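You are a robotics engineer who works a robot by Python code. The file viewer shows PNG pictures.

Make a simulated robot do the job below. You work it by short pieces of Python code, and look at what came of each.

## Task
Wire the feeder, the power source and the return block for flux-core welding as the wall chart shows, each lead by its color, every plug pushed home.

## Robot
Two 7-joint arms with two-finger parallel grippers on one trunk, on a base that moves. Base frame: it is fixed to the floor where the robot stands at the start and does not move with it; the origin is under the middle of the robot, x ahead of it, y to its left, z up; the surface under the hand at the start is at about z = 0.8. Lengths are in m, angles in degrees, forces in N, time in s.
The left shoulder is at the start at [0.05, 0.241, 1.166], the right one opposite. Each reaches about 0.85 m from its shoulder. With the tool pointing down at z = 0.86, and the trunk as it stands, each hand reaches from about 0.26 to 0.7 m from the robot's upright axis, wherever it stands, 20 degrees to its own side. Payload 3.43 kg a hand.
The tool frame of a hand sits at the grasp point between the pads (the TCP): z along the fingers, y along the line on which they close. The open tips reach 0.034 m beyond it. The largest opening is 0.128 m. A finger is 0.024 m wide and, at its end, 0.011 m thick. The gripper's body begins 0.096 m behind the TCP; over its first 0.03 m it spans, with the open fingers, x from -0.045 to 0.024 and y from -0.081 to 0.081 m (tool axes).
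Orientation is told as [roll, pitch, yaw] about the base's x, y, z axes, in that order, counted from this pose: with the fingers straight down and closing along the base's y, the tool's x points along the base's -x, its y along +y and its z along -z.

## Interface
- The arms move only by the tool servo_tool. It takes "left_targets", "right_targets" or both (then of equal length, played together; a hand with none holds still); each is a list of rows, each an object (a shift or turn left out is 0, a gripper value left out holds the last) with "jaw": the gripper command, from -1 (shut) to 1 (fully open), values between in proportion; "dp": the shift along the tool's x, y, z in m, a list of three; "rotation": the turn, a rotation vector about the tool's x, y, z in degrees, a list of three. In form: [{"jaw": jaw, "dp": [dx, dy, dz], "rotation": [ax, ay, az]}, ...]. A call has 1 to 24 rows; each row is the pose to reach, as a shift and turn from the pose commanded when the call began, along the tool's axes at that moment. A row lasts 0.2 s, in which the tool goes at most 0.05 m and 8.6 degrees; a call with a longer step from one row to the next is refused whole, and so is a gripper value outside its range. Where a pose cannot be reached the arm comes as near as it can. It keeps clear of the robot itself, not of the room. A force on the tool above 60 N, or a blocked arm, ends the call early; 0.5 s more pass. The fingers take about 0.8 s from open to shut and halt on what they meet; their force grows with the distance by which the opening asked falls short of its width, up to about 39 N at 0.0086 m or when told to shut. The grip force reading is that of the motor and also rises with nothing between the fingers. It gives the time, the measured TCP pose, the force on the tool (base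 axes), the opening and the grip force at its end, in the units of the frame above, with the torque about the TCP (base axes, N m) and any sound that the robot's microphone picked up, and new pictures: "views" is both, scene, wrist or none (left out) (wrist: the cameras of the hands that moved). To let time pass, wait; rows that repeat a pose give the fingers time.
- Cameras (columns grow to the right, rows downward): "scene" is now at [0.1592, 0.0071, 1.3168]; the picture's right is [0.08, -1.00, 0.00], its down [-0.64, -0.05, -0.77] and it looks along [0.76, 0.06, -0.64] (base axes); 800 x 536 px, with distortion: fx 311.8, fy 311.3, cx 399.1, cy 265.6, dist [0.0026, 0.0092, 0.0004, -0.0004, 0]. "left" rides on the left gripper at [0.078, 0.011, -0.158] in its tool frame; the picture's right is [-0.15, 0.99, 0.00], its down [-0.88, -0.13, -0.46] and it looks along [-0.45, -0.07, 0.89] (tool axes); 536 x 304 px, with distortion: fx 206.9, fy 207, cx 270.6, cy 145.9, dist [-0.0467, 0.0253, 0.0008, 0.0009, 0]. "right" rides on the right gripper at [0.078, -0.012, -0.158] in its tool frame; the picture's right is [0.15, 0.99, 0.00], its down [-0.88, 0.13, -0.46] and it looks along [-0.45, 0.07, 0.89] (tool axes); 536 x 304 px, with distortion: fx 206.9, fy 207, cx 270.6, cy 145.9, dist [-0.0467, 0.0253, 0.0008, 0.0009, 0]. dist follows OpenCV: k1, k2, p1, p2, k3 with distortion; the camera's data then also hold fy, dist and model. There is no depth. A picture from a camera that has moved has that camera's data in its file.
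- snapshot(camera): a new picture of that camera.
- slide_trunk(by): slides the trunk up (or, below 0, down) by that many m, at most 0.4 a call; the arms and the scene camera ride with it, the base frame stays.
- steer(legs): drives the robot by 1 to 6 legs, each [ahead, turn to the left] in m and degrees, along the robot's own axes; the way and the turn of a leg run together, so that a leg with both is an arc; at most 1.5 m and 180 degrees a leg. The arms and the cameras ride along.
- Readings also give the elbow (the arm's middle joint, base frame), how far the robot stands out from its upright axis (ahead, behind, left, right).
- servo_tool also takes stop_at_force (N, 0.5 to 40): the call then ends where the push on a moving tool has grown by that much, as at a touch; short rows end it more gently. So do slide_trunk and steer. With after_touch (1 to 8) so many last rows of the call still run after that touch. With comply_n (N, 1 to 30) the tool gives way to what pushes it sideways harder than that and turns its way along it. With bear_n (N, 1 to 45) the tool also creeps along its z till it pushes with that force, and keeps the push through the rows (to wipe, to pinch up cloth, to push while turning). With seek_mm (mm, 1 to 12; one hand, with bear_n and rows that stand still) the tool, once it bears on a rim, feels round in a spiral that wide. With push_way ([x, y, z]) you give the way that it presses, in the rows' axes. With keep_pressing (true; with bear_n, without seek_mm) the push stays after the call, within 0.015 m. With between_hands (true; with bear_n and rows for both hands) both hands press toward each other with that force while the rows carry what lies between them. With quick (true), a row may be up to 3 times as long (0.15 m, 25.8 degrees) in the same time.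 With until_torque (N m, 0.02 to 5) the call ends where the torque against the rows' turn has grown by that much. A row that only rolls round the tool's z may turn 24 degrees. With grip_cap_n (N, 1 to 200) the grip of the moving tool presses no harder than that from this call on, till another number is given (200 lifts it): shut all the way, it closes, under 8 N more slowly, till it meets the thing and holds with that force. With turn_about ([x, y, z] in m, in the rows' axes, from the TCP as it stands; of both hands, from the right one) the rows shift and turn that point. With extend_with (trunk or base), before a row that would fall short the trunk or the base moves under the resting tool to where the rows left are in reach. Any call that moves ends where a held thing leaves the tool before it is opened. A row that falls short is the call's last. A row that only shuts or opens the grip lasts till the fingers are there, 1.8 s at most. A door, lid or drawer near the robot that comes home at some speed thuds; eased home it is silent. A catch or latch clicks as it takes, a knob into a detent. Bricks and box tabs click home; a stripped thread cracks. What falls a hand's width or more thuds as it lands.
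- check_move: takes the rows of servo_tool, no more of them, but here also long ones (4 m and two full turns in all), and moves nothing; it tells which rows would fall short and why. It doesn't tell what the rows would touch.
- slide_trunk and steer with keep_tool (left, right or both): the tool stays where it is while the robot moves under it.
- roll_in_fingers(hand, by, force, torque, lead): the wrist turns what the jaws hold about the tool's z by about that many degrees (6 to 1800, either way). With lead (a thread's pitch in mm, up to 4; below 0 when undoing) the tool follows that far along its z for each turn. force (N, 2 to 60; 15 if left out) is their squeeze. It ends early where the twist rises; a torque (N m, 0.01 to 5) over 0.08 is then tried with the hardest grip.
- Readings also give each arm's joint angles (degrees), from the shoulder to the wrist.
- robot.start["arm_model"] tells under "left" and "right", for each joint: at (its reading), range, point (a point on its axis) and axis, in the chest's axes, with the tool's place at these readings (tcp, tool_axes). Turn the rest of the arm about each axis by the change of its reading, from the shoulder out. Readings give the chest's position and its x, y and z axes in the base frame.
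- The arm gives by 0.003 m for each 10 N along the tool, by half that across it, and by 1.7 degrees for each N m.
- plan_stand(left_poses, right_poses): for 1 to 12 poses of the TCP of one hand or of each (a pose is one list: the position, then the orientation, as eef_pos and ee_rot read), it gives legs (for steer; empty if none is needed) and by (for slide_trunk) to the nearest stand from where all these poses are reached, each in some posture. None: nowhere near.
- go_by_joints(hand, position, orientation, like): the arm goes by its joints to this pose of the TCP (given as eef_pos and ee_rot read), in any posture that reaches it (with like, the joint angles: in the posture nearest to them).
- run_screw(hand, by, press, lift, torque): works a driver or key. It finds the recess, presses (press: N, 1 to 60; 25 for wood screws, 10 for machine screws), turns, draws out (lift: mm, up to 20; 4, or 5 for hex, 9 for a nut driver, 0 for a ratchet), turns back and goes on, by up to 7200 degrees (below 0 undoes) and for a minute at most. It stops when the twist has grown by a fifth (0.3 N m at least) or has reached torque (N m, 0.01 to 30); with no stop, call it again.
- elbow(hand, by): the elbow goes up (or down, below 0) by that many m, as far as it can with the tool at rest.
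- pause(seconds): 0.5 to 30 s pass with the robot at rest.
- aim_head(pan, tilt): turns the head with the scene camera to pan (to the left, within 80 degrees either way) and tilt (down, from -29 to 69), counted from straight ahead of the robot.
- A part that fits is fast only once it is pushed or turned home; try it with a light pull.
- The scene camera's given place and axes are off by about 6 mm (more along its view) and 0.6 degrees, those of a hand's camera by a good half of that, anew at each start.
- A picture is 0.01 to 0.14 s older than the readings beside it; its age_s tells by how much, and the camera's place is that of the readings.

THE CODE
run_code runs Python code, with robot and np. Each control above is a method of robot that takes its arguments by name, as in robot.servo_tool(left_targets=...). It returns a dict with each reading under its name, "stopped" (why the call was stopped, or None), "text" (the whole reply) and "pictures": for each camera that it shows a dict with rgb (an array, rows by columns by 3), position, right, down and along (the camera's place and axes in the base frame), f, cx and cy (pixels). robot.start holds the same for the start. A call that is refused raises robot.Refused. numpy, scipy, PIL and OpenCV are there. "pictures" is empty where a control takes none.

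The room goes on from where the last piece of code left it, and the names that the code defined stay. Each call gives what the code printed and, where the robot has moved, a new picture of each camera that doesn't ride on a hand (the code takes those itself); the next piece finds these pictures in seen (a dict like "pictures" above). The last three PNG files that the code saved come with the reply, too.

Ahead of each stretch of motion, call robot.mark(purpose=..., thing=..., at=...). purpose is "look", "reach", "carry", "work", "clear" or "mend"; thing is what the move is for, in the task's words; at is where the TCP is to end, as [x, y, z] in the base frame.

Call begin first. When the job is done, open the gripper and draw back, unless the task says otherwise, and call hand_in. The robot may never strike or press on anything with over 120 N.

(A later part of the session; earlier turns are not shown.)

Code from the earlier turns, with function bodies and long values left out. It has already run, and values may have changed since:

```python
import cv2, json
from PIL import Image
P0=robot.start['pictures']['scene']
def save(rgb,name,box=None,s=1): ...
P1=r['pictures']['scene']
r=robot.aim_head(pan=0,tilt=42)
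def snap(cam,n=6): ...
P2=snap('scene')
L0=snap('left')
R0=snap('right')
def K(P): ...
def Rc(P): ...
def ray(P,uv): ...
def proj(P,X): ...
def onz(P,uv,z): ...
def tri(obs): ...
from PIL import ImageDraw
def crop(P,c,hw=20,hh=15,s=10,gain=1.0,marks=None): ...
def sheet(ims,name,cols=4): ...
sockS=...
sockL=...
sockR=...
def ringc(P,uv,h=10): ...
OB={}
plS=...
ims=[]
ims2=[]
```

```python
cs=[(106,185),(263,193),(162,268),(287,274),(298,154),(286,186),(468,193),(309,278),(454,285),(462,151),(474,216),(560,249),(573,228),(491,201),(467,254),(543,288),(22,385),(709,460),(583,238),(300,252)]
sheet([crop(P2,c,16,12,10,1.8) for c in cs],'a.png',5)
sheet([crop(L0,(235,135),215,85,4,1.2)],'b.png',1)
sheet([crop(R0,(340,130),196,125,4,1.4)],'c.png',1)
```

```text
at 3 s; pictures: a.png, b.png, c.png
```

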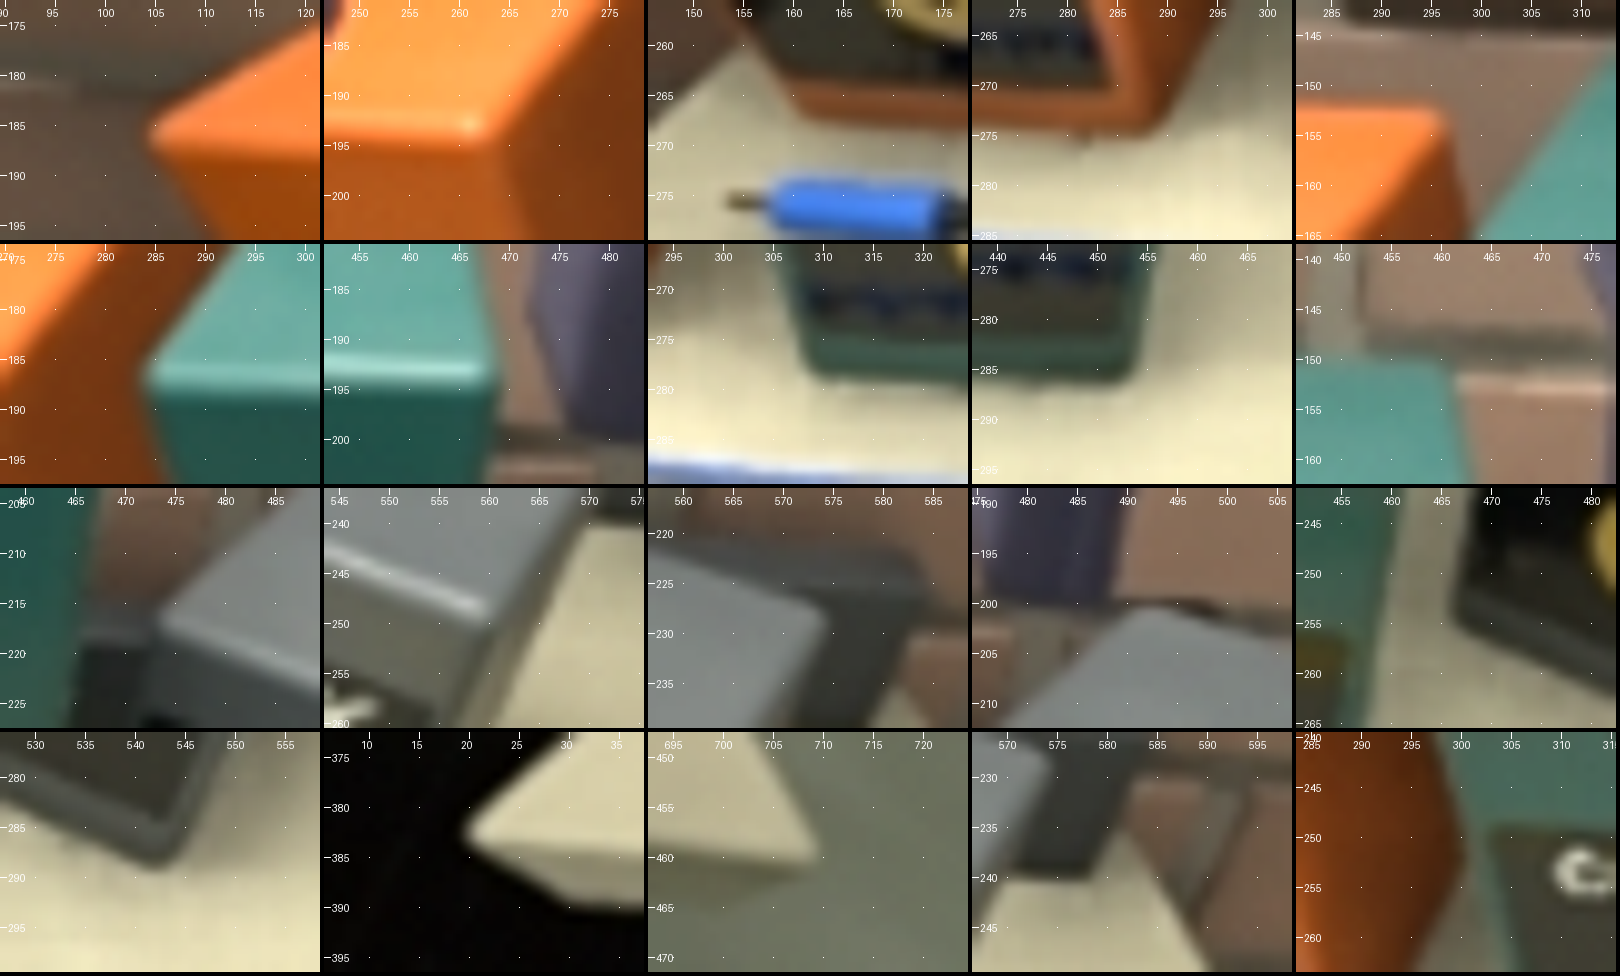

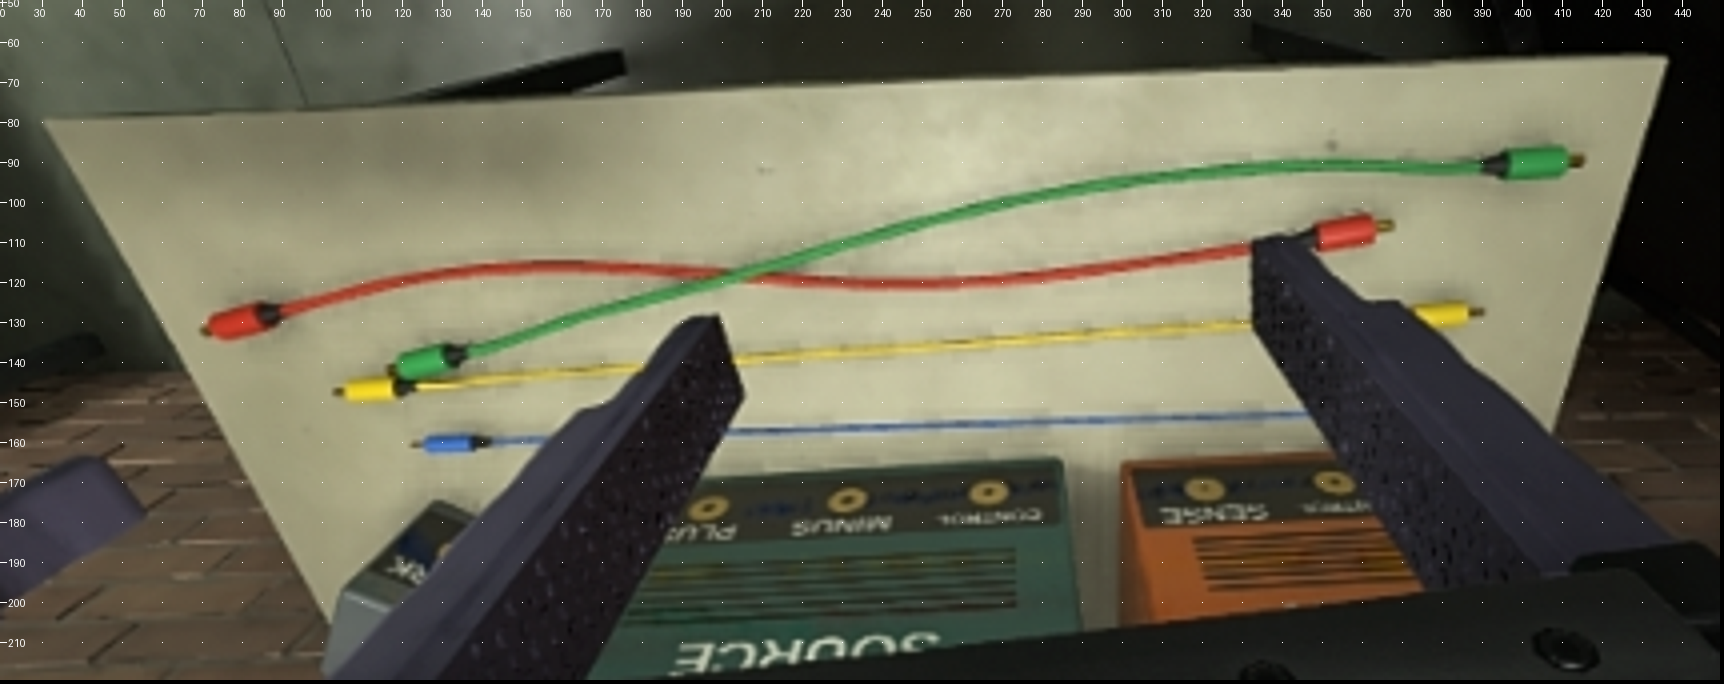

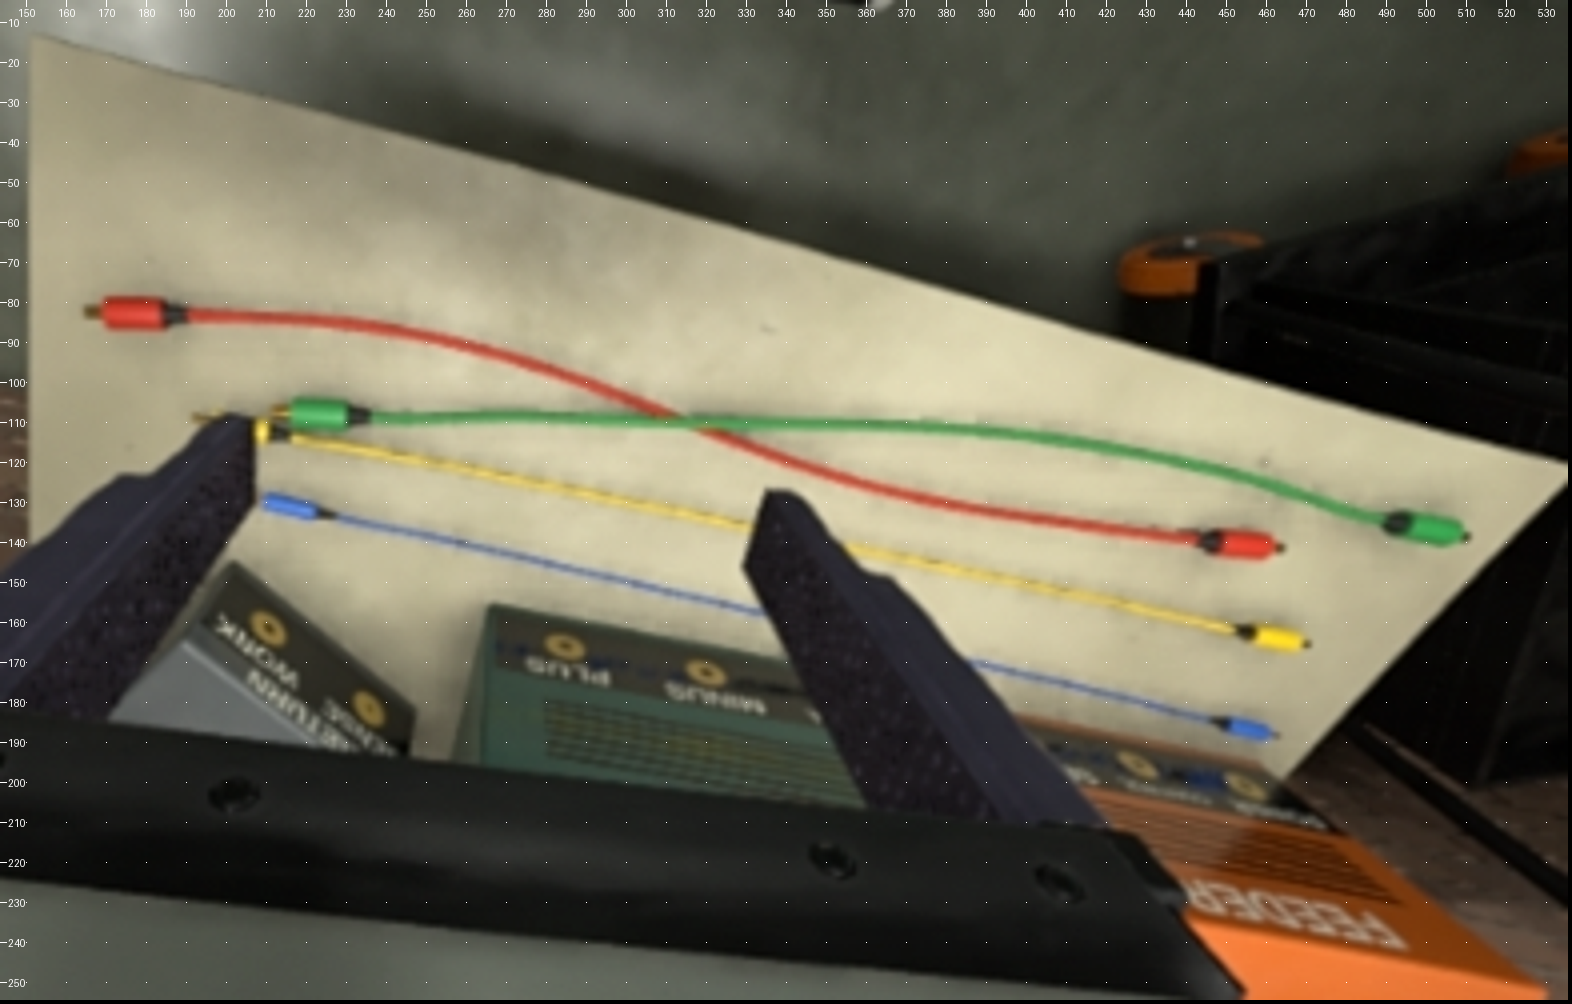

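```python
from scipy.optimize import least_squares
from scipy.spatial.transform import Rotation as Rot, Slerp
P2['cam']='scene';L0['cam']='left';R0['cam']='right';P1['cam']='scene';P0['cam']='scene'
CAL={c:np.zeros(6) for c in('scene','left','right')}
def cor(P,cal=None):
    d=(cal or CAL)[P['cam']];R=Rc(P);Q=dict(P);Q['position']=np.array(P['position'])+R@d[:3]
    R2=R@Rot.from_rotvec(d[3:]).as_matrix();Q['right'],Q['down'],Q['along']=R2.T;return Q
par={'zt':.8,'Fx':.70,'Fy':.41,'Fa':-.1,'Fw':.32,'Fd':.2,'Fh':.22,'Fs':.1,'Fz':.055,
     'Sx':.66,'Sy':.04,'Sa':-.1,'Sw':.34,'Sd':.2,'Sh':.22,'Ss':.11,'Sz':.055,
     'Rx':.70,'Ry':-.24,'Ra':-.65,'Rw':.19,'Rd':.1,'Rh':.12,'Rs':.1,'Rz':.055}
for k,uv in plS.items():
    X=onz(P2,uv,.81);par[k+'x']=X[0];par[k+'y']=X[1]
for k,uv in {'TL':(19.5,383),'TR':(710,461),'m1':(378.5,386),'m2':(162,366)}.items():
    X=onz(P2,uv,.8);par[k+'x']=X[0];par[k+'y']=X[1]
RAD={'b':.007,'y':.0085,'r':.011,'g':.011}
SK={'FP':('F',1),'FC':('F',0),'FS':('F',-1),'SC':('S',1),'SM':('S',0),'SP':('S',-1),'RS':('R',.5),'RW':('R',-.5)}
def boxpt(p,b,dep,lat,h):
    a=p[b+'a'];n=np.array([np.cos(a),np.sin(a),0]);l=np.array([-np.sin(a),np.cos(a),0])
    return np.array([p[b+'x'],p[b+'y'],p['zt']+h])+n*dep+l*lat
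def pt(p,k):
    if isinstance(k,tuple):
        b,d,l,h=k;return boxpt(p,b,d*p[b+'d'],l*p[b+'w']/2,h*p[b+'h'])
    if k in SK:
        b,i=SK[k];return boxpt(p,b,-.001,i*p[b+'s'],p[b+'z'])
    if k in plS: return np.array([p[k+'x'],p[k+'y'],p['zt']+RAD[k[0]]])
    return np.array([p[k+'x'],p[k+'y'],p['zt']])
obs=[]
for k,o in OB.items():
    for n,P,c in o: obs.append((P,k,c,.5 if (n,k) in(('L','FC'),('R','FP'),('R','FC')) else .15))
for k,uv in {('F',0,1,1):(103.5,186),('F',0,-1,1):(262.5,194),('F',0,1,0):(161,268),('F',0,-1,0):(288,275.5),('F',1,-1,1):(297,152.5),
 ('S',0,1,1):(283.5,186.5),('S',0,-1,1):(468.7,193.5),('S',0,1,0):(308.7,279),('S',0,-1,0):(453.5,287),('S',1,-1,1):(461,150.3),
 ('R',0,1,1):(473,216.5),('R',0,-1,1):(560,249.7),('R',1,-1,1):(575,228),('R',1,1,1):(491.5,200),('R',0,1,0):(466,255.5),('R',0,-1,0):(543,290),
 'TL':(19.5,383),'TR':(710,461),'m1':(378.5,386),'m2':(162,366),
 'bL':(167,276.3),'bR':(532,306),'yL':(157.5,305.7),'yR':(560.3,327.5),'rL':(173.7,334.4),'rR':(614.3,358.7),'gL':(93.5,349.6),'gR':(534.7,334.4)}.items(): obs.append((P2,k,np.array(uv),.6))
for k,uv in {'TL':(436.7,63.7),'TR':(30.5,79.5),'m1':(210.7,92),'m2':(352.5,85.7),('S',0,1,0):(285,163.5),('F',0,-1,0):(299.3,164.5),('R',0,-1,0):(128.5,174),
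 'bR':(132.3,160.2),'yR':(113.3,147),'rL':(355.8,107.5),'rR':(79.5,129.7),'gL':(403.7,90),'gR':(126,139.7)}.items(): obs.append((L0,k,np.array(uv),.6))
for k,uv in {'TR':(151.3,13.5),'m1':(335.5,86.5),'m2':(459.5,120),('S',0,-1,0):(265.7,155),('R',0,-1,0):(201.5,144.3),('R',0,1,0):(247.5,182),('R',0,-1,1):(189.5,164.3),('F',0,1,1):(531,253),
 'bL':(455,186.7),'bR':(216,131),'yL':(462,163.8),'rL':(454,140.6),'rR':(177,82.7),'gL':(500.5,136.6),'gR':(223.3,107.8)}.items(): obs.append((R0,k,np.array(uv),.6))
PRI=[('zt',.8,.02)]
def BA(verbose=True):
    keys=list(par);cams=list(CAL)
    x0=np.r_[[par[k] for k in keys],np.concatenate([CAL[c] for c in cams])]
    groups={}
    for o in obs: groups.setdefault(id(o[0]),[]).append(o)
    def un(x): return dict(zip(keys,x)),{c:x[len(keys)+6*i:len(keys)+6*i+6] for i,c in enumerate(cams)}
    def f(x):
        p,cal=un(x);r=[]
        for g in groups.values():
            Q=cor(g[0][0],cal);uv=np.atleast_2d(proj(Q,[pt(p,o[1]) for o in g]))
            r.append(((uv-np.array([o[2] for o in g]))/np.array([o[3] for o in g])[:,None]).ravel())
        for c in cams:
            s=1 if c=='scene' else .6
            r.append(cal[c]/(s*np.array([.004,.004,.006,.007,.007,.007])))
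        r.append([(p[k]-v)/s for k,v,s in PRI])
        return np.concatenate(r)
    s=least_squares(f,x0,x_scale=.01,loss='soft_l1',f_scale=2)
    p,cal=un(s.x);par.update(p);CAL.update(cal)
    sd=np.sqrt(np.diag(np.linalg.pinv(s.jac.T@s.jac)))
    if verbose:
        print('rms',np.sqrt(np.mean(s.fun**2)),'max',abs(s.fun).max())
        print(' '.join(f"{k}={par[k]:.4f}({sd[i]*1000:.1f})" for i,k in enumerate(keys) if verbose==2 or i<25))
        for c in cams: print(c,(CAL[c][:3]*1000).round(1),np.degrees(CAL[c][3:]).round(2))
BA(2)
for k in SK: print(k,pt(par,k).round(4))
for b in 'FSR': print(b,np.degrees(par[b+'a']).round(1),[pt(par,(b,d,l,1)).round(3) for d,l in((0,1),(0,-1),(1,-1),(1,1))])
```

```text
rms 0.4591824510795643 max 1.9114640545858683
zt=0.8054(5.9) Fx=0.7022(4.8) Fy=0.4116(4.6) Fa=-0.0875(4.2) Fw=0.3147(3.5) Fd=0.1983(3.6) Fh=0.2137(2.3) Fs=0.0997(1.1) Fz=0.0477(1.0) Sx=0.6649(4.2) Sy=0.0403(2.2) Sa=-0.0741(3.6) Sw=0.3328(3.4) Sd=0.1936(4.5) Sh=0.2347(2.6) Ss=0.1090(1.1) Sz=0.0477(0.9) Rx=0.7043(4.8) Ry=-0.2472(3.6) Ra=-0.6671(5.3) Rw=0.1941(2.2) Rd=0.0953(2.5) Rh=0.1146(1.7) Rs=0.0989(1.1) Rz=0.0469(1.0) bLx=0.6794(4.9) bLy=0.5298(5.9) bRx=0.5909(3.9) bRy=-0.2808(3.9) yLx=0.5897(4.2) yLy=0.4987(5.6) yRx=0.5352(3.6) yRy=-0.3176(4.3) rLx=0.5159(3.5) rLy=0.4244(4.8) rRx=0.4656(3.1) rRy=-0.3859(4.9) gLx=0.4841(3.4) gLy=0.5507(6.0) gRx=0.5168(3.4) gRy=-0.2620(3.7) TLx=0.4286(3.2) TLy=0.6343(6.8) TRx=0.3134(2.8) TRy=-0.4429(5.4) m1x=0.4184(2.7) m1y=0.0305(2.2) m2x=0.4561(3.1) m2y=0.4171(4.6)
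scene [6.5 0.7 4.9] [ 0.02 -0.17  0.01]
left [1.1 0.1 3.2] [-0.14  0.04 -0.04]
right [ 1.1 -0.2 -5.8] [ 0.03 -0.18  0.  ]
FP [0.7099 0.5111 0.8531]
FC [0.7012 0.4117 0.8531]
FS [0.6924 0.3124 0.8531]
SC [0.672  0.149  0.8531]
SM [0.6639 0.0403 0.8531]
SP [ 0.6559 -0.0684  0.8531]
RS [ 0.7341 -0.2078  0.8522]
RW [ 0.673  -0.2855  0.8522]
F -5.0 [array([0.716, 0.568, 1.019]), array([0.688, 0.255, 1.019]), array([0.886, 0.238, 1.019]), array([0.913, 0.551, 1.019])]
S -4.2 [array([0.677, 0.206, 1.04 ]), array([ 0.653, -0.126,  1.04 ]), array([ 0.846, -0.14 ,  1.04 ]), array([0.87 , 0.192, 1.04 ])]
R -38.2 [array([ 0.764, -0.171,  0.92 ]), array([ 0.644, -0.323,  0.92 ]), array([ 0.719, -0.382,  0.92 ]), array([ 0.839, -0.23 ,  0.92 ])]
at 3 s; pictures: none, as the robot has not moved
```

```python
R00=np.diag([-1.,1,-1])
def rpy2R(e): return Rot.from_euler('xyz',e,degrees=True).as_matrix()@R00
def R2rpy(R): return Rot.from_matrix(R@R00).as_euler('xyz',degrees=True)
def ori(yaw,tilt=20,roll=0):
    # plug axis (pin direction) at heading yaw; fingers lean forward by tilt; roll about the plug axis (+ = hand leans to the plug's right)
    return (Rot.from_euler('z',yaw,degrees=True)*Rot.from_euler('x',roll,degrees=True)*Rot.from_euler('y',-tilt,degrees=True)).as_matrix()@R00
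def hd(yaw): return np.array([np.cos(np.radians(yaw)),np.sin(np.radians(yaw)),0])
AM=robot.start['arm_model']
def fk(h,q,full=False):
    m=AM[h];R=np.eye(3);t=np.zeros(3);pts=[]
    for i in range(7):
        a=np.array(m['axis'][i]);p=np.array(m['point'][i]);pts.append(R@p+t)
        Ri=cv2.Rodrigues(a/np.linalg.norm(a)*np.radians(q[i]-m['at'][i]))[0]
        t=t+R@(p-Ri@p);R=R@Ri
    o=(R@np.array(m['tcp'])+t,R@np.array(m['tool_axes']).T)
    return o+(pts,) if full else o
def ik(h,p,R,chest,q0=None):
    m=AM[h];lo,hi=np.array(m['range']).T;q0=np.clip(m['at'] if q0 is None else q0,lo+1,hi-1)
    def f(q):
        a,b=fk(h,q);return np.r_[(a+chest-p)*1000,Rot.from_matrix(b@R.T).as_rotvec()*300,0.5*((q-(lo+hi)/2)/((hi-lo)/2))**3]
    s=least_squares(f,q0,bounds=(lo,hi));return s.x,np.linalg.norm(s.fun[:6])
yawP={'bL':84,'bR':-96,'yL':86,'yR':-93,'rL':92,'rR':-84,'gL':86,'gR':-87}
for dx in(0.08,0.12,0.15):
  print('--',dx);ch=np.array([dx,0,1.1664])
  for k in list(plS)+list(SK):
    if k in plS: h='left' if k[1]=='L' else 'right';R=ori(yawP[k]);c=pt(par,k)
    else:
        h='left' if k in('FP','FC','FS','SP') else 'right';y=np.degrees(par[k[0]+'a']);R=ori(y,20,30 if k=='RS' else 0);c=pt(par,k)-.02*hd(y)
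    if k=='bL': c=np.array([.617,.34,.81]);R=ori(72)
    q,e=ik(h,c-R[:,2]*.027,R,ch);print(k,h,q.round(0),round(e,1),(fk(h,q,True)[2][3]+ch).round(2))
```

```text
-- 0.08
bL left [ 80.  44. -95.  86.  65. -87. 118.] 0.0 [0.36 0.44 1.12]
bR right [  90.   33. -109.   83.  -99.   87.  -32.] 0.0 [ 0.4  -0.39  1.16]
yL left [ 75.  59. -87.  79.  65. -85. 110.] 0.0 [0.3  0.5  1.12]
yR right [  90.   45. -109.  100. -104.   88.  -30.] 0.0 [ 0.36 -0.45  1.16]
rL left [ 77.  63. -92. 103.  66. -91. 134.] 0.0 [0.28 0.51 1.13]
rR right [  82.   67. -101.  118. -115.   90.  -41.] 0.0 [ 0.27 -0.52  1.14]
gL left [ 59.  80. -73. 100.  63. -83. 109.] 0.0 [0.2  0.54 1.13]
gR right [  92.   39. -112.  105. -103.   88.  -25.] 0.0 [ 0.38 -0.42  1.17]
FP left [ 69.  58. -66.  59.  80. -69.  -7.] 0.0 [0.3  0.49 1.11]
FC left [ 70.  58. -72.  78.  75. -69.  14.] 0.0 [0.3  0.49 1.11]
FS left [ 73.  53. -78.  89.  70. -71.  32.] 0.0 [0.33 0.48 1.11]
SC right [  81.  -23.  -90.   39. -116.   78. -111.] 2.8 [ 0.4  -0.1   1.12]
SM right [  89.    0. -102.   72. -107.   74. -100.] 0.0 [ 0.44 -0.22  1.16]
SP left [ 83.  -0. -93.  72.  65. -78.  71.] 0.0 [0.44 0.22 1.13]
RS right [  76.   45.  -88.   92. -123.   53.  -79.] 0.0 [ 0.36 -0.44  1.11]
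RW right [  90.   40. -102.   89. -110.   78.  -88.] 0.0 [ 0.38 -0.43  1.16]
-- 0.12
bL left [ 79.  49. -95.  97.  64. -88. 123.] 0.0 [0.38 0.46 1.12]
bR right [  91.   37. -110.   94. -100.   88.  -26.] 0.0 [ 0.43 -0.41  1.16]
yL left [ 73.  66. -86.  90.  64. -86. 114.] 0.0 [0.31 0.52 1.12]
yR right [  90.   50. -110.  109. -106.   90.  -25.] 0.0 [ 0.38 -0.47  1.16]
rL left [ 73.  69. -90. 112.  65. -93. 137.] 0.0 [0.29 0.52 1.13]
rR right [  77.   72.  -98.  127. -118.   92.  -38.] 0.0 [ 0.28 -0.53  1.14]
gL left [ 42.  86. -60. 108.  63. -81. 112.] 0.0 [0.2  0.55 1.15]
gR right [  92.   42. -113.  114. -104.   89.  -18.] 0.0 [ 0.41 -0.44  1.17]
FP left [ 65.  67. -65.  72.  81. -68.  -2.] 0.0 [0.3  0.52 1.11]
FC left [ 67.  66. -71.  89.  74. -69.  18.] 0.0 [0.31 0.52 1.12]
FS left [ 72.  59. -78.  99.  68. -71.  37.] 0.0 [0.34 0.5  1.11]
SC right [  86.  -19.  -98.   53. -109.   78.  -99.] 0.0 [ 0.46 -0.12  1.14]
SM right [  91.    2. -103.   82. -108.   76.  -91.] 0.0 [ 0.48 -0.24  1.17]
SP left [ 85.   2. -95.  82.  66. -79.  79.] 0.0 [0.48 0.23 1.13]
RS right [  73.   49.  -86.  102. -128.   57.  -74.] 0.0 [ 0.38 -0.46  1.1 ]
RW right [  90.   45. -102.  100. -112.   80.  -83.] 0.0 [ 0.4  -0.45  1.16]
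-- 0.15
bL left [ 79.  53. -95. 105.  63. -90. 127.] 0.0 [0.4  0.48 1.12]
bR right [  91.   41. -111.  101. -101.   88.  -21.] 0.0 [ 0.45 -0.43  1.16]
yL left [ 69.  71. -84.  98.  63. -87. 116.] 0.0 [0.31 0.53 1.13]
yR right [  89.   53. -110.  116. -107.   91.  -21.] 0.0 [ 0.4  -0.48  1.16]
rL left [ 69.  73. -86. 118.  63. -93. 139.] 0.0 [0.3  0.53 1.13]
rR right [  72.   76.  -95.  133. -120.   93.  -36.] 0.0 [ 0.29 -0.54  1.14]
gL left [  6.  94. -29. 113.  65. -75. 115.] 0.0 [0.22 0.55 1.18]
gR right [  92.   44. -114.  121. -105.   90.  -14.] 0.0 [ 0.44 -0.44  1.17]
FP left [ 60.  72. -63.  80.  81. -67.   1.] 0.0 [0.3  0.53 1.12]
FC left [ 63.  71. -69.  96.  74. -68.  21.] 0.0 [0.31 0.53 1.12]
FS left [ 70.  63. -77. 107.  67. -72.  40.] 0.0 [0.35 0.51 1.12]
SC right [  87.  -17.  -99.   62. -109.   80.  -93.] 0.0 [ 0.49 -0.13  1.15]
SM right [  92.    3. -105.   89. -108.   76.  -85.] 0.0 [ 0.51 -0.24  1.17]
SP left [ 86.   3. -97.  89.  66. -80.  86.] 0.0 [0.51 0.24 1.14]
RS right [  70.   53.  -84.  110. -131.   59.  -71.] 0.0 [ 0.39 -0.48  1.1 ]
RW right [  90.   48. -103.  107. -114.   81.  -79.] 0.0 [ 0.42 -0.46  1.16]
at 3 s; pictures: none, as the robot has not moved
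```

```python
robot.mark(purpose="reach",thing="the leads on the bench",at=[0.536,-0.145,1.203])
r=robot.steer(legs=[[0.12,0]]);print(r['text']);ST=r
def snap(cam,n=6):
    ps=[robot.snapshot(camera=cam)['pictures'][cam] for i in range(n)]
    P=dict(ps[-1]); P['rgb']=np.clip(np.mean([p['rgb'].astype(float) for p in ps],0)+.5,0,255).astype(np.uint8);P['cam']=cam; return P
P3=snap('scene');L1=snap('left');R1=snap('right')
ims=[]
for P in(P3,L1,R1):
    for k in SK:
        uv=proj(cor(P),pt(par,k));ims.append(crop(P,uv,13,11,8,1.5,uv))
sheet(ims,'a.png',8)
ims=[]
for P in(P3,L1,R1):
    for k in plS:
        uv=proj(cor(P),pt(par,k));ims.append(crop(P,uv,27,12,8,1.3,uv))
sheet(ims,'b.png',4)
```

```text
clock: 4.4
left_eef_pos: [0.5111, 0.1999, 1.2212]
left_ee_rot: [-0.1, -0.1, 0.2]
left_ft_force: [-0.3, 0.5, 1.1]
left_moment: [-0.01, 0.02, 0.02]
left_width: 0.1281
left_gripper_force: 0.1
left_joint angles: [127.6, 39.8, -86.1, 92.1, 122.4, -115.2, 60.9]
left_elbow: [0.3678, 0.423, 1.3212]
right_eef_pos: [0.5331, -0.145, 1.2035]
right_ee_rot: [0.0, 0.1, 0.1]
right_ft_force: [-0.5, 0.1, -0.1]
right_moment: [-0.01, 0.02, -0.02]
right_width: 0.1279
right_gripper_force: 0.2
right_joint angles: [119.2, 30.7, -79.0, 87.9, -63.4, 115.2, -114.2]
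right_elbow: [0.4092, -0.3836, 1.3018]
trunk travel left (down, up): [-0.337, 0.064]
robot x, y, heading: [0.1187, 0.0019, 0.2]
stands out: [0.461, 0.28, 0.488, 0.449]
chest position: [0.1174, 0.0012, 1.1638]
chest axes: [[1.0, 0.0014, -0.0006], [-0.0014, 1.0, 0.0], [0.0006, 0.0, 1.0]]
head pan, tilt: [0.1, 41.9]
at 4 s; pictures: scene, a.png, b.png
```

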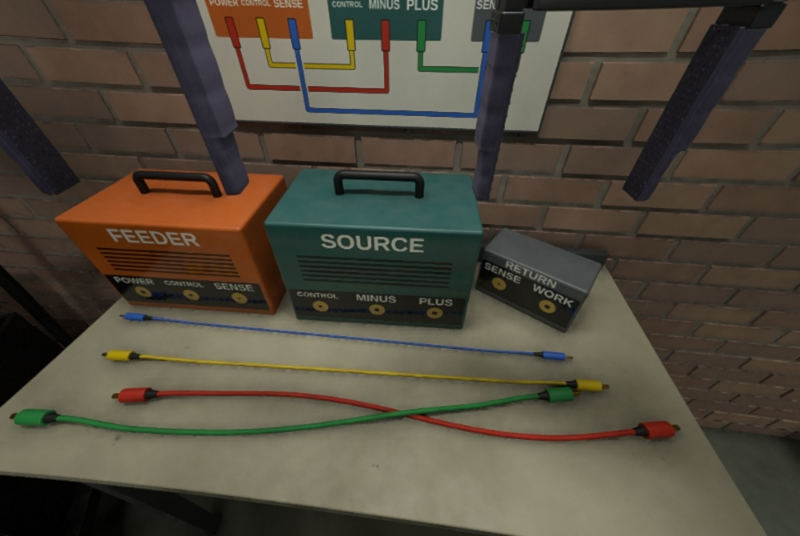

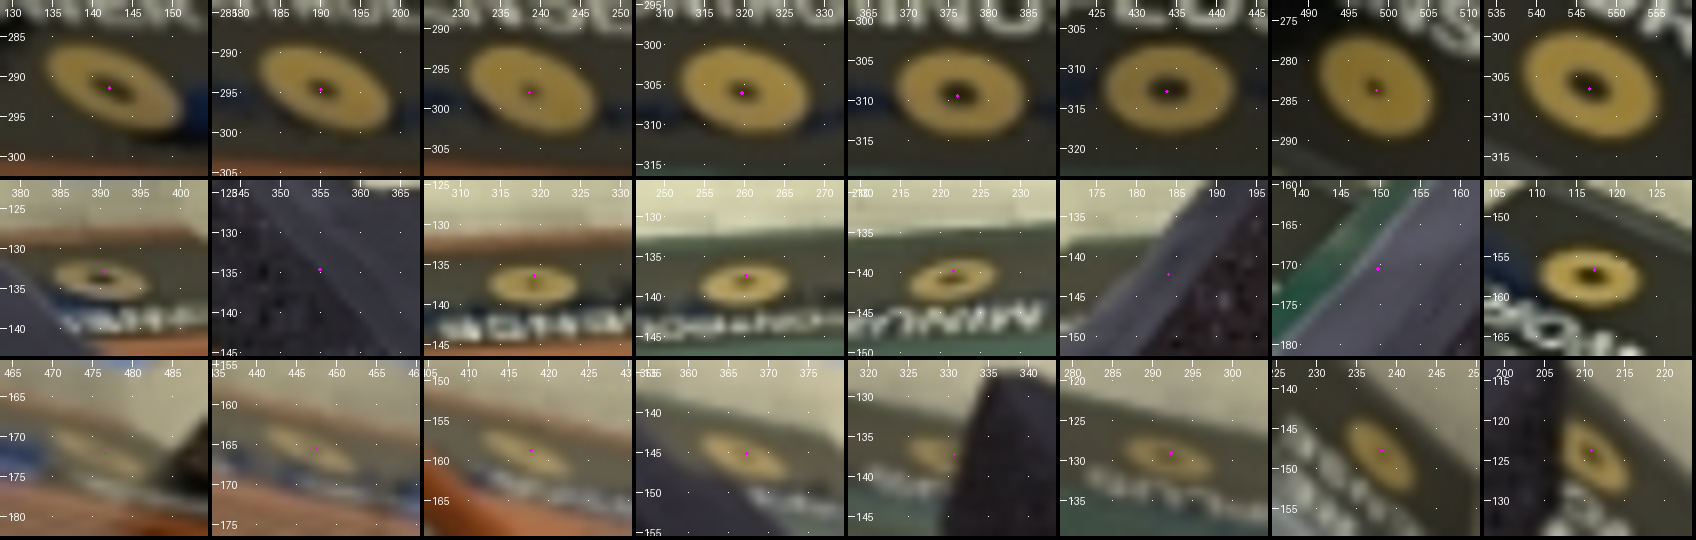

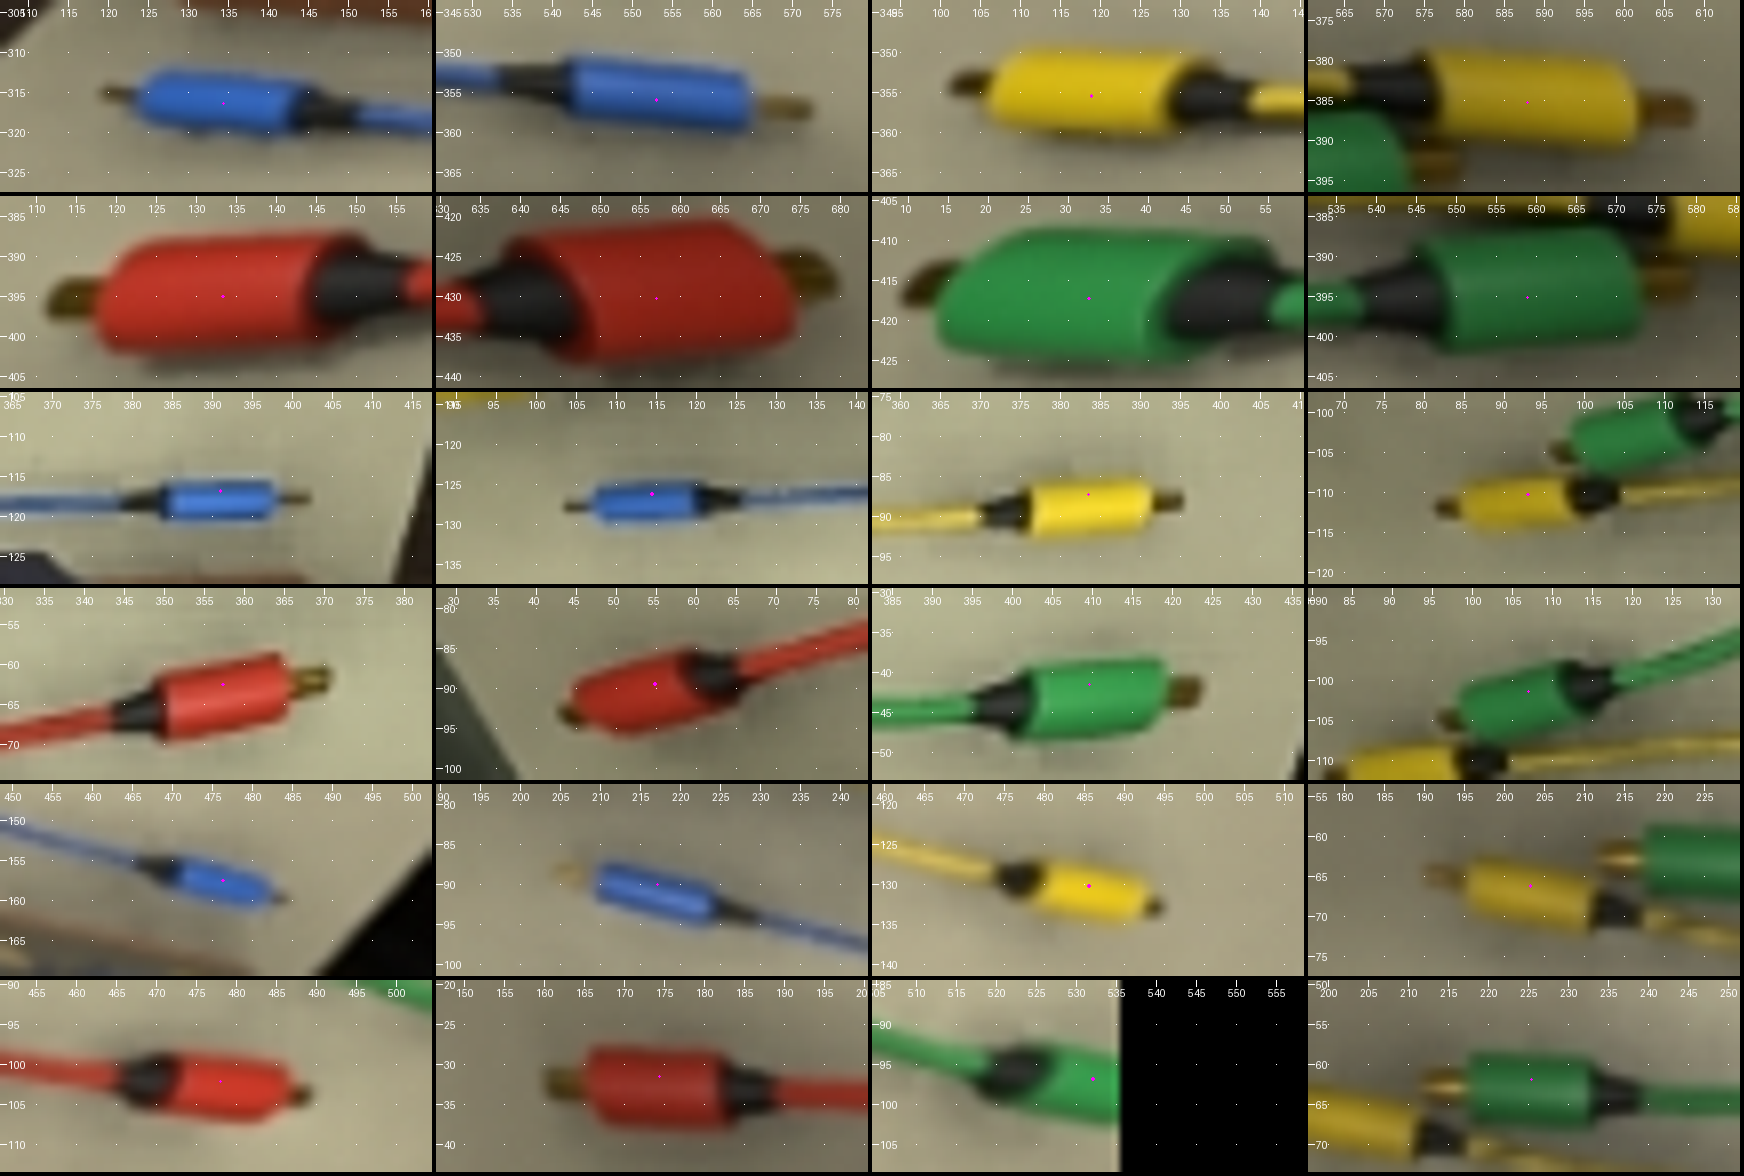

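```python
def addring(P,ks,sig=.15,h=12):
    for k in ks:
        c,sz=ringc(P,proj(cor(P),pt(par,k)),h);obs.append((P,k,c,sig));print(k,(c-proj(cor(P),pt(par,k))).round(1),sz.round(1),end='; ')
    print()
addring(P3,SK);addring(L1,['FP','FS','SC','SM','RW'],.2,9);addring(R1,['RS'],.25,9)
for k,uv in {'bL':(133.7,316.3),'bR':(553.3,355.3),'yL':(119,355.2),'yR':(588,385),'rL':(133.7,394.7),'rR':(657.3,429.7),'gL':(33.3,417),'gR':(559,394.5)}.items(): obs.append((P3,k,np.array(uv),.6))
for k,uv in {'bL':(391,118),'bR':(114.3,127.2),'yL':(383.3,88.8),'yR':(93,111.3),'rL':(356.7,64),'rR':(54.5,90.7),'gL':(409.3,43.3),'gR':(106.7,102.5)}.items(): obs.append((L1,k,np.array(uv),.6))
for k,uv in {'bL':(476.4,157.8),'bR':(217,90.8),'yL':(485.7,130.8),'yR':(203,67),'rL':(478.2,102.7),'rR':(174.2,33),'gR':(225.3,63.6)}.items(): obs.append((R1,k,np.array(uv),.6))
def cor(P,cal=None,d2=None):
    d=(cal or CAL)[P['cam']]+(P.get('d',0) if d2 is None else d2);R=Rc(P);Q=dict(P);Q['position']=np.array(P['position'])+R@d[:3]
    R2=R@Rot.from_rotvec(d[3:]).as_matrix();Q['right'],Q['down'],Q['along']=R2.T;return Q
EXTRA=[]
def BA(verbose=True):
    keys=list(par);cams=list(CAL);groups={}
    for o in obs: groups.setdefault(id(o[0]),[]).append(o)
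    G=list(groups.values());n0=len(keys)+18
    x0=np.r_[[par[k] for k in keys],np.concatenate([CAL[c] for c in cams]),np.concatenate([g[0][0].get('d',np.zeros(6)) for g in G])]
    def un(x): return dict(zip(keys,x)),{c:x[len(keys)+6*i:len(keys)+6*i+6] for i,c in enumerate(cams)}
    def f(x):
        p,cal=un(x);r=[]
        for j,g in enumerate(G):
            d=x[n0+6*j:n0+6*j+6]
            Q=cor(g[0][0],cal,d);uv=np.atleast_2d(proj(Q,[pt(p,o[1]) for o in g]))
            r.append(((uv-np.array([o[2] for o in g]))/np.array([o[3] for o in g])[:,None]).ravel())
            r.append(d/np.array([.0007]*3+[.0015]*3))
        for c in cams:
            s=1 if c=='scene' else .6
            r.append(cal[c]/(s*np.array([.004,.004,.006,.007,.007,.007])))
        r.append([(p[k]-v)/s for k,v,s in PRI])
        for e in EXTRA: r.append(np.ravel(e(p,cal)))
        return np.concatenate(r)
    s=least_squares(f,x0,x_scale=.01,loss='soft_l1',f_scale=2,max_nfev=25)
    p,cal=un(s.x);par.update(p);CAL.update(cal)
    for j,g in enumerate(G): g[0][0]['d']=s.x[n0+6*j:n0+6*j+6]
    sd=np.sqrt(np.diag(np.linalg.pinv(s.jac.T@s.jac)))
    if verbose:
        print('rms',np.sqrt(np.mean(s.fun**2)).round(2),'max',abs(s.fun).max().round(2))
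        print(' '.join(f"{k}={par[k]:.4f}({sd[i]*1000:.1f})" for i,k in enumerate(keys) if verbose==2 or i<25))
        for c in cams: print(c,(CAL[c][:3]*1000).round(1),np.degrees(CAL[c][3:]).round(2))
BA(2)
# gripper model for clearances
def boxpts(x,y,z,n=5): return np.array(np.meshgrid(np.linspace(*x,n),np.linspace(*y,n),np.linspace(*z,n))).reshape(3,-1).T
def gmodel(h,w):
    s=1 if h=='left' else -1
    ang=np.linspace(0,2*np.pi,16,endpoint=False)
    cyl=lambda r,zs:np.array([[r*np.cos(a),r*np.sin(a),z] for a in ang for z in zs])
    hw=max(.068,w/2+.017)
    return {'fing':np.vstack([boxpts((-.012,.012),(g*w/2,g*(w/2+.011)),(-.0,.034)) for g in(1,-1)]+[boxpts((-.013,.013),(g*w/2,g*(w/2+.017)),(-.096,.0)) for g in(1,-1)]),
     'body':boxpts((-.045,.024),(-hw,hw),(-.14,-.096),9),'cam':boxpts((.05,.112),(-s*.02,s*.048),(-.195,-.145)),'wrist':np.vstack([cyl(.045,(-.15,-.18)),cyl(.058,(-.21,-.236,-.27))])}
def clear(h,p,R,w=.04):
    out={}
    for nm,X in gmodel(h,w).items():
        W=p+X@R.T
        for b in 'FSR':
            a=par[b+'a'];n=np.array([np.cos(a),np.sin(a),0]);l=np.array([-np.sin(a),np.cos(a),0]);c=boxpt(par,b,par[b+'d']/2,0,par[b+'h']/2)
            q=np.abs(np.c_[(W-c)@n,(W-c)@l,(W-c)[:,2]])-np.array([par[b+'d'],par[b+'w'],par[b+'h']])/2
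            out[nm+b]=(np.linalg.norm(np.maximum(q,0),axis=1)+np.minimum(q.max(1),0)).min()
    k=min(out,key=out.get);return round(out[k],4),k
def pose(h): return np.array(ST[h+'_eef_pos']),rpy2R(ST[h+'_ee_rot'])
def J(w): return float(np.clip(w/.064-1,-1,1))
from scipy.interpolate import PchipInterpolator
def path(h,wps,n=None,v=.04,wv=7.5):
    p0,R0_=pose(h);ps=np.array([p0]+[w[0] for w in wps]);Rs=Rot.from_matrix([R0_]+[w[1] for w in wps])
    seg=np.maximum(np.maximum(np.linalg.norm(np.diff(ps,axis=0),axis=1)/v,np.degrees((Rs[:-1].inv()*Rs[1:]).magnitude())/wv),1e-3)
    t=np.r_[0,np.cumsum(seg)];fp=PchipInterpolator(t,ps);fr=Slerp(t,Rs)
    tt=np.linspace(0,t[-1],400);c=np.r_[0,np.cumsum(np.maximum(np.maximum(np.linalg.norm(np.diff(fp(tt),axis=0),axis=1)/v,np.degrees((fr(tt[:-1]).inv()*fr(tt[1:])).magnitude())/wv),1e-9))]
    need=int(np.ceil(c[-1]+1))
    n=max(n or 0,need,2);wt=np.ones(n);wt[0]=wt[-1]=.5
    ts=np.clip(np.interp(np.cumsum(wt)/wt.sum()*c[-1],c,tt),0,t[-1])
    return [(fp(x),fr(x).as_matrix()) for x in ts]
def torows(h,poses,w=None):
    p0,R0_=pose(h);rows=[];w0=ST[h+'_width']
    for i,(p,R) in enumerate(poses):
        r={'dp':[float(x) for x in R0_.T@(p-p0)],'rotation':[float(x) for x in Rot.from_matrix(R0_.T@R).as_rotvec(degrees=True)]}
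        if w is not None: r['jaw']=J(w)
        rows.append(r)
    return rows
def brief(r,hs=('left','right')):
    print('t',r['clock'],'stopped:',r['stopped'])
    for h in hs: print(' ',h,r[h+'_eef_pos'],r[h+'_ee_rot'],'F',r[h+'_ft_force'],'M',r[h+'_moment'],'w',r[h+'_width'],r[h+'_gripper_force'],'q',r[h+'_joint angles'])
    known=('clock','left_','right_','trunk','robot x','stands','chest','head')
    for l in r['text'].split('\n'):
        if not l.startswith(known) or 'mean' in l: print('  >',l)
def servo(**kw):
    global ST
    ST=robot.servo_tool(**kw);brief(ST,[h for h in('left','right') if h+'_targets' in kw]);return ST
def move(left=None,right=None,wl=None,wr=None,dry=False,v=.04,wv=7.5,**kw):
    W={h:w for h,w in(('left',left),('right',right)) if w};ww={'left':wl,'right':wr}
    n=max(len(path(h,w,None,v,wv)) for h,w in W.items());PP={h:path(h,w,n,v,wv) for h,w in W.items()}
    for h in PP:
        cl=[clear(h,p,R,ww[h] or ST[h+'_width']) for p,R in PP[h]];i=int(np.argmin([c[0] for c in cl]));print(h,'rows',n,'min clearance',cl[i],'at row',i)
        if not dry: assert cl[i][0]>.003
    if dry:
        idx=np.unique(np.linspace(0,n-1,min(n,24)).round().astype(int))
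        print(robot.check_move(**{h+'_targets':torows(h,[PP[h][i] for i in idx],ww[h]) for h in PP})['text']);return PP
    m=int(np.ceil(n/24));ch=int(np.ceil(n/m))
    for i in range(0,n,ch):
        r=servo(**{h+'_targets':torows(h,PP[h][i:i+ch],ww[h]) for h in PP},**kw)
        if r['stopped']: break
    return r
def grasp(c,yaw,tilt=20,gap=.0015,back=.003):
    # TCP so that the lowest finger corner is gap over the bench and the finger's middle crosses the plug axis `back` behind its centre
    R=ori(yaw,tilt);t=np.radians(tilt);z=par['zt']+gap+.034*np.cos(t)+.012*np.sin(t)
    g=c-back*hd(yaw);return g-R[:,2]*(z-g[2])/np.cos(t),R
pg,Rg=grasp(pt(par,'bR'),-96);print(pg,clear('right',pg,Rg))
pre=pg+[0,0,.06]
_=move(right=[(np.array([.55,-.25,1.03]),ori(-65,14)),(pre,Rg)],wr=.045,dry=True)
```

```text
FP [ 0.3 -0.3] [ 8.1 17.6]; FC [ 0.5 -0.4] [ 8.4 16.9]; FS [ 0.3 -0.5] [ 9.  16.3]; SC [ 0.3 -0.5] [ 9.7 15.9]; SM [ 0.4 -0.4] [10.1 15.7]; SP [ 0.3 -0.4] [10.5 15.8]; RS [ 0.1 -0.4] [10.6 14.9]; RW [ 0.2 -0.5] [11.5 17.3]; 
FP [-0.4  1.1] [ 4.1 11.9]; FS [-0.1  1.2] [ 4.2 10.6]; SC [-0.2  1.2] [ 4.5 10.4]; SM [-0.1  1.1] [ 4.5 10.7]; RW [-0.5  0.9] [ 6.6 12. ]; 
RS [-0.2  0.6] [ 4.7 10.6]; 
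rms 0.42 max 1.75
zt=0.8008(4.1) Fx=0.7068(3.4) Fy=0.4146(3.4) Fa=-0.0868(3.4) Fw=0.3172(2.4) Fd=0.2004(3.2) Fh=0.2155(1.5) Fs=0.1005(0.7) Fz=0.0481(0.8) Sx=0.6688(3.0) Sy=0.0399(2.2) Sa=-0.0751(3.2) Sw=0.3358(2.2) Sd=0.1958(4.3) Sh=0.2369(1.7) Ss=0.1100(0.7) Sz=0.0483(0.7) Rx=0.7083(3.3) Ry=-0.2501(2.8) Ra=-0.6675(4.5) Rw=0.1959(1.5) Rd=0.0963(2.4) Rh=0.1159(1.3) Rs=0.0998(0.7) Rz=0.0477(0.8) bLx=0.6835(3.5) bLy=0.5345(4.2) bRx=0.5941(2.9) bRy=-0.2842(2.9) yLx=0.5933(3.1) yLy=0.5028(3.9) yRx=0.5377(2.8) yRy=-0.3211(3.1) rLx=0.5187(2.8) rLy=0.4276(3.5) rRx=0.4676(2.7) rRy=-0.3904(3.4) gLx=0.4868(2.9) gLy=0.5549(4.2) gRx=0.5196(2.7) gRy=-0.2651(2.8) TLx=0.4308(3.0) TLy=0.6391(4.7) TRx=0.3138(2.7) TRy=-0.4474(3.7) m1x=0.4201(2.5) m1y=0.0303(2.2) m2x=0.4584(2.7) m2y=0.4202(3.4)
scene [6.  1.2 4.4] [ 0.04 -0.09  0.03]
left [2.1 0.1 2.9] [-0.12  0.09 -0.02]
right [ 0.1 -0.2 -6.3] [ 0.   -0.26  0.04]
[ 0.59561887 -0.27013939  0.83838201] (np.float64(0.0247), 'camS')
right rows 15 min clearance (np.float64(0.0248), 'camS') at row 14
every row is in reach
at 4 s; pictures: scene
```

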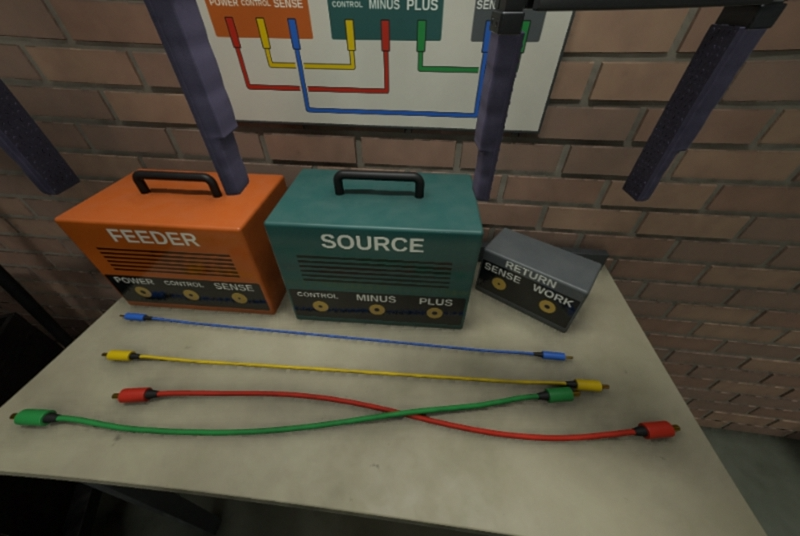

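```python
y=np.degrees(par['Ra'])
for tilt in(5,10,15,20):
  for roll in(0,15,25,35,45):
    R=ori(y,tilt,roll);o=[]
    for d in(.023,.045,.08):
        c=pt(par,'RS')-d*hd(y);o.append(clear('right',c-R[:,2]*.032,R,.035))
    print(tilt,roll,[(float(a),b) for a,b in o])
```

```text
5 0 [(-0.0145, 'bodyS'), (-0.0263, 'bodyS'), (-0.0378, 'bodyS')]
5 15 [(0.0119, 'fingR'), (0.0042, 'bodyS'), (-0.0113, 'bodyS')]
5 25 [(0.0119, 'fingR'), (0.0222, 'fingS'), (0.0027, 'fingS')]
5 35 [(-0.0002, 'bodyR'), (0.0123, 'bodyR'), (0.0044, 'fingS')]
5 45 [(-0.0097, 'bodyR'), (0.0123, 'bodyR'), (0.0067, 'fingS')]
10 0 [(-0.0227, 'bodyS'), (-0.0339, 'bodyS'), (-0.0382, 'bodyS')]
10 15 [(0.0097, 'bodyS'), (-0.0026, 'bodyS'), (-0.012, 'bodyS')]
10 25 [(0.0118, 'fingR'), (0.0173, 'bodyS'), (0.0025, 'fingS')]
10 35 [(0.0031, 'bodyR'), (0.0236, 'fingS'), (0.0041, 'fingS')]
10 45 [(0.0019, 'bodyR'), (0.0239, 'bodyR'), (0.0063, 'fingS')]
15 0 [(-0.0298, 'bodyS'), (-0.0385, 'bodyS'), (-0.0383, 'bodyS')]
15 15 [(0.0029, 'bodyS'), (-0.0094, 'bodyS'), (-0.0136, 'bodyS')]
15 25 [(0.0119, 'fingR'), (0.0099, 'bodyS'), (0.0024, 'fingS')]
15 35 [(0.0119, 'fingR'), (0.0234, 'fingS'), (0.0038, 'fingS')]
15 45 [(0.0119, 'fingR'), (0.0255, 'fingS'), (0.0059, 'fingS')]
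20 0 [(-0.0372, 'bodyS'), (-0.0387, 'bodyS'), (-0.0387, 'bodyS')]
20 15 [(-0.0039, 'bodyS'), (-0.0162, 'bodyS'), (-0.0124, 'bodyS')]
20 25 [(0.012, 'fingR'), (0.0024, 'bodyS'), (0.0019, 'fingS')]
20 35 [(0.012, 'fingR'), (0.0232, 'fingS'), (0.0036, 'fingS')]
20 45 [(0.012, 'fingR'), (0.0252, 'fingS'), (0.0056, 'fingS')]
at 4 s; pictures: none, as the robot has not moved
```

```python
pg,Rg=grasp(pt(par,'bR'),-96,15)
robot.mark(purpose="reach",thing="blue lead, right plug",at=pg.tolist())
r=move(right=[(np.array([.555,-.25,1.03]),ori(-65,10)),(pg+[0,0,.045],Rg)],wr=.045)
R2=snap('right');P4=snap('scene')
PL={'b':dict(r=.007,rp=.002,rb=.004),'y':dict(r=.0088,rp=.003,rb=.005),'r':dict(r=.0112,rp=.004,rb=.007),'g':dict(r=.0112,rp=.004,rb=.007)};LB=.04;LP=.014
def circ(c,a,r,n=24):
    a=a/np.linalg.norm(a);u=np.cross(a,[0,0,1.]);u/=np.linalg.norm(u);v=np.cross(a,u);t=np.linspace(0,2*np.pi,n,endpoint=False)
    return c+r*(np.outer(np.cos(t),u)+np.outer(np.sin(t),v))
def plugpts(col,c,a):
    d=PL[col];return np.vstack([circ(c+a*LB/2,a,d['r']),circ(c-a*LB/2,a,d['r']),circ(c+a*(LB/2+LP),a,d['rp'],12)])
m=plugpts('b',pt(par,'bR'),hd(-96))
save(R2['rgb'],'a.png',None,2.5)
ims=[crop(R2,proj(cor(R2),pt(par,'bR')),35,35,10,1.5,proj(cor(R2),m))]
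for k in('RS','RW'):
    uv=proj(cor(R2),circ(pt(par,k),hd(y),.015));ims.append(crop(R2,uv.mean(0),35,35,8,1.5,uv))
sheet(ims,'b.png',3)
```

```text
right rows 14 min clearance (np.float64(0.0252), 'camS') at row 13
t 7.7 stopped: None
  right [0.5997, -0.2726, 0.8859] [0.0, -14.8, -96.1] F [-0.3, 0.4, 0.1] M [-0.01, 0.04, 0.0] w 0.045 0.0 q [103.1, 39.4, -117.9, 95.4, -89.1, 82.6, -30.0]
  > right joints allow a turn about the tool's z of: [200.0, -140.0]
at 8 s; pictures: scene, a.png
```

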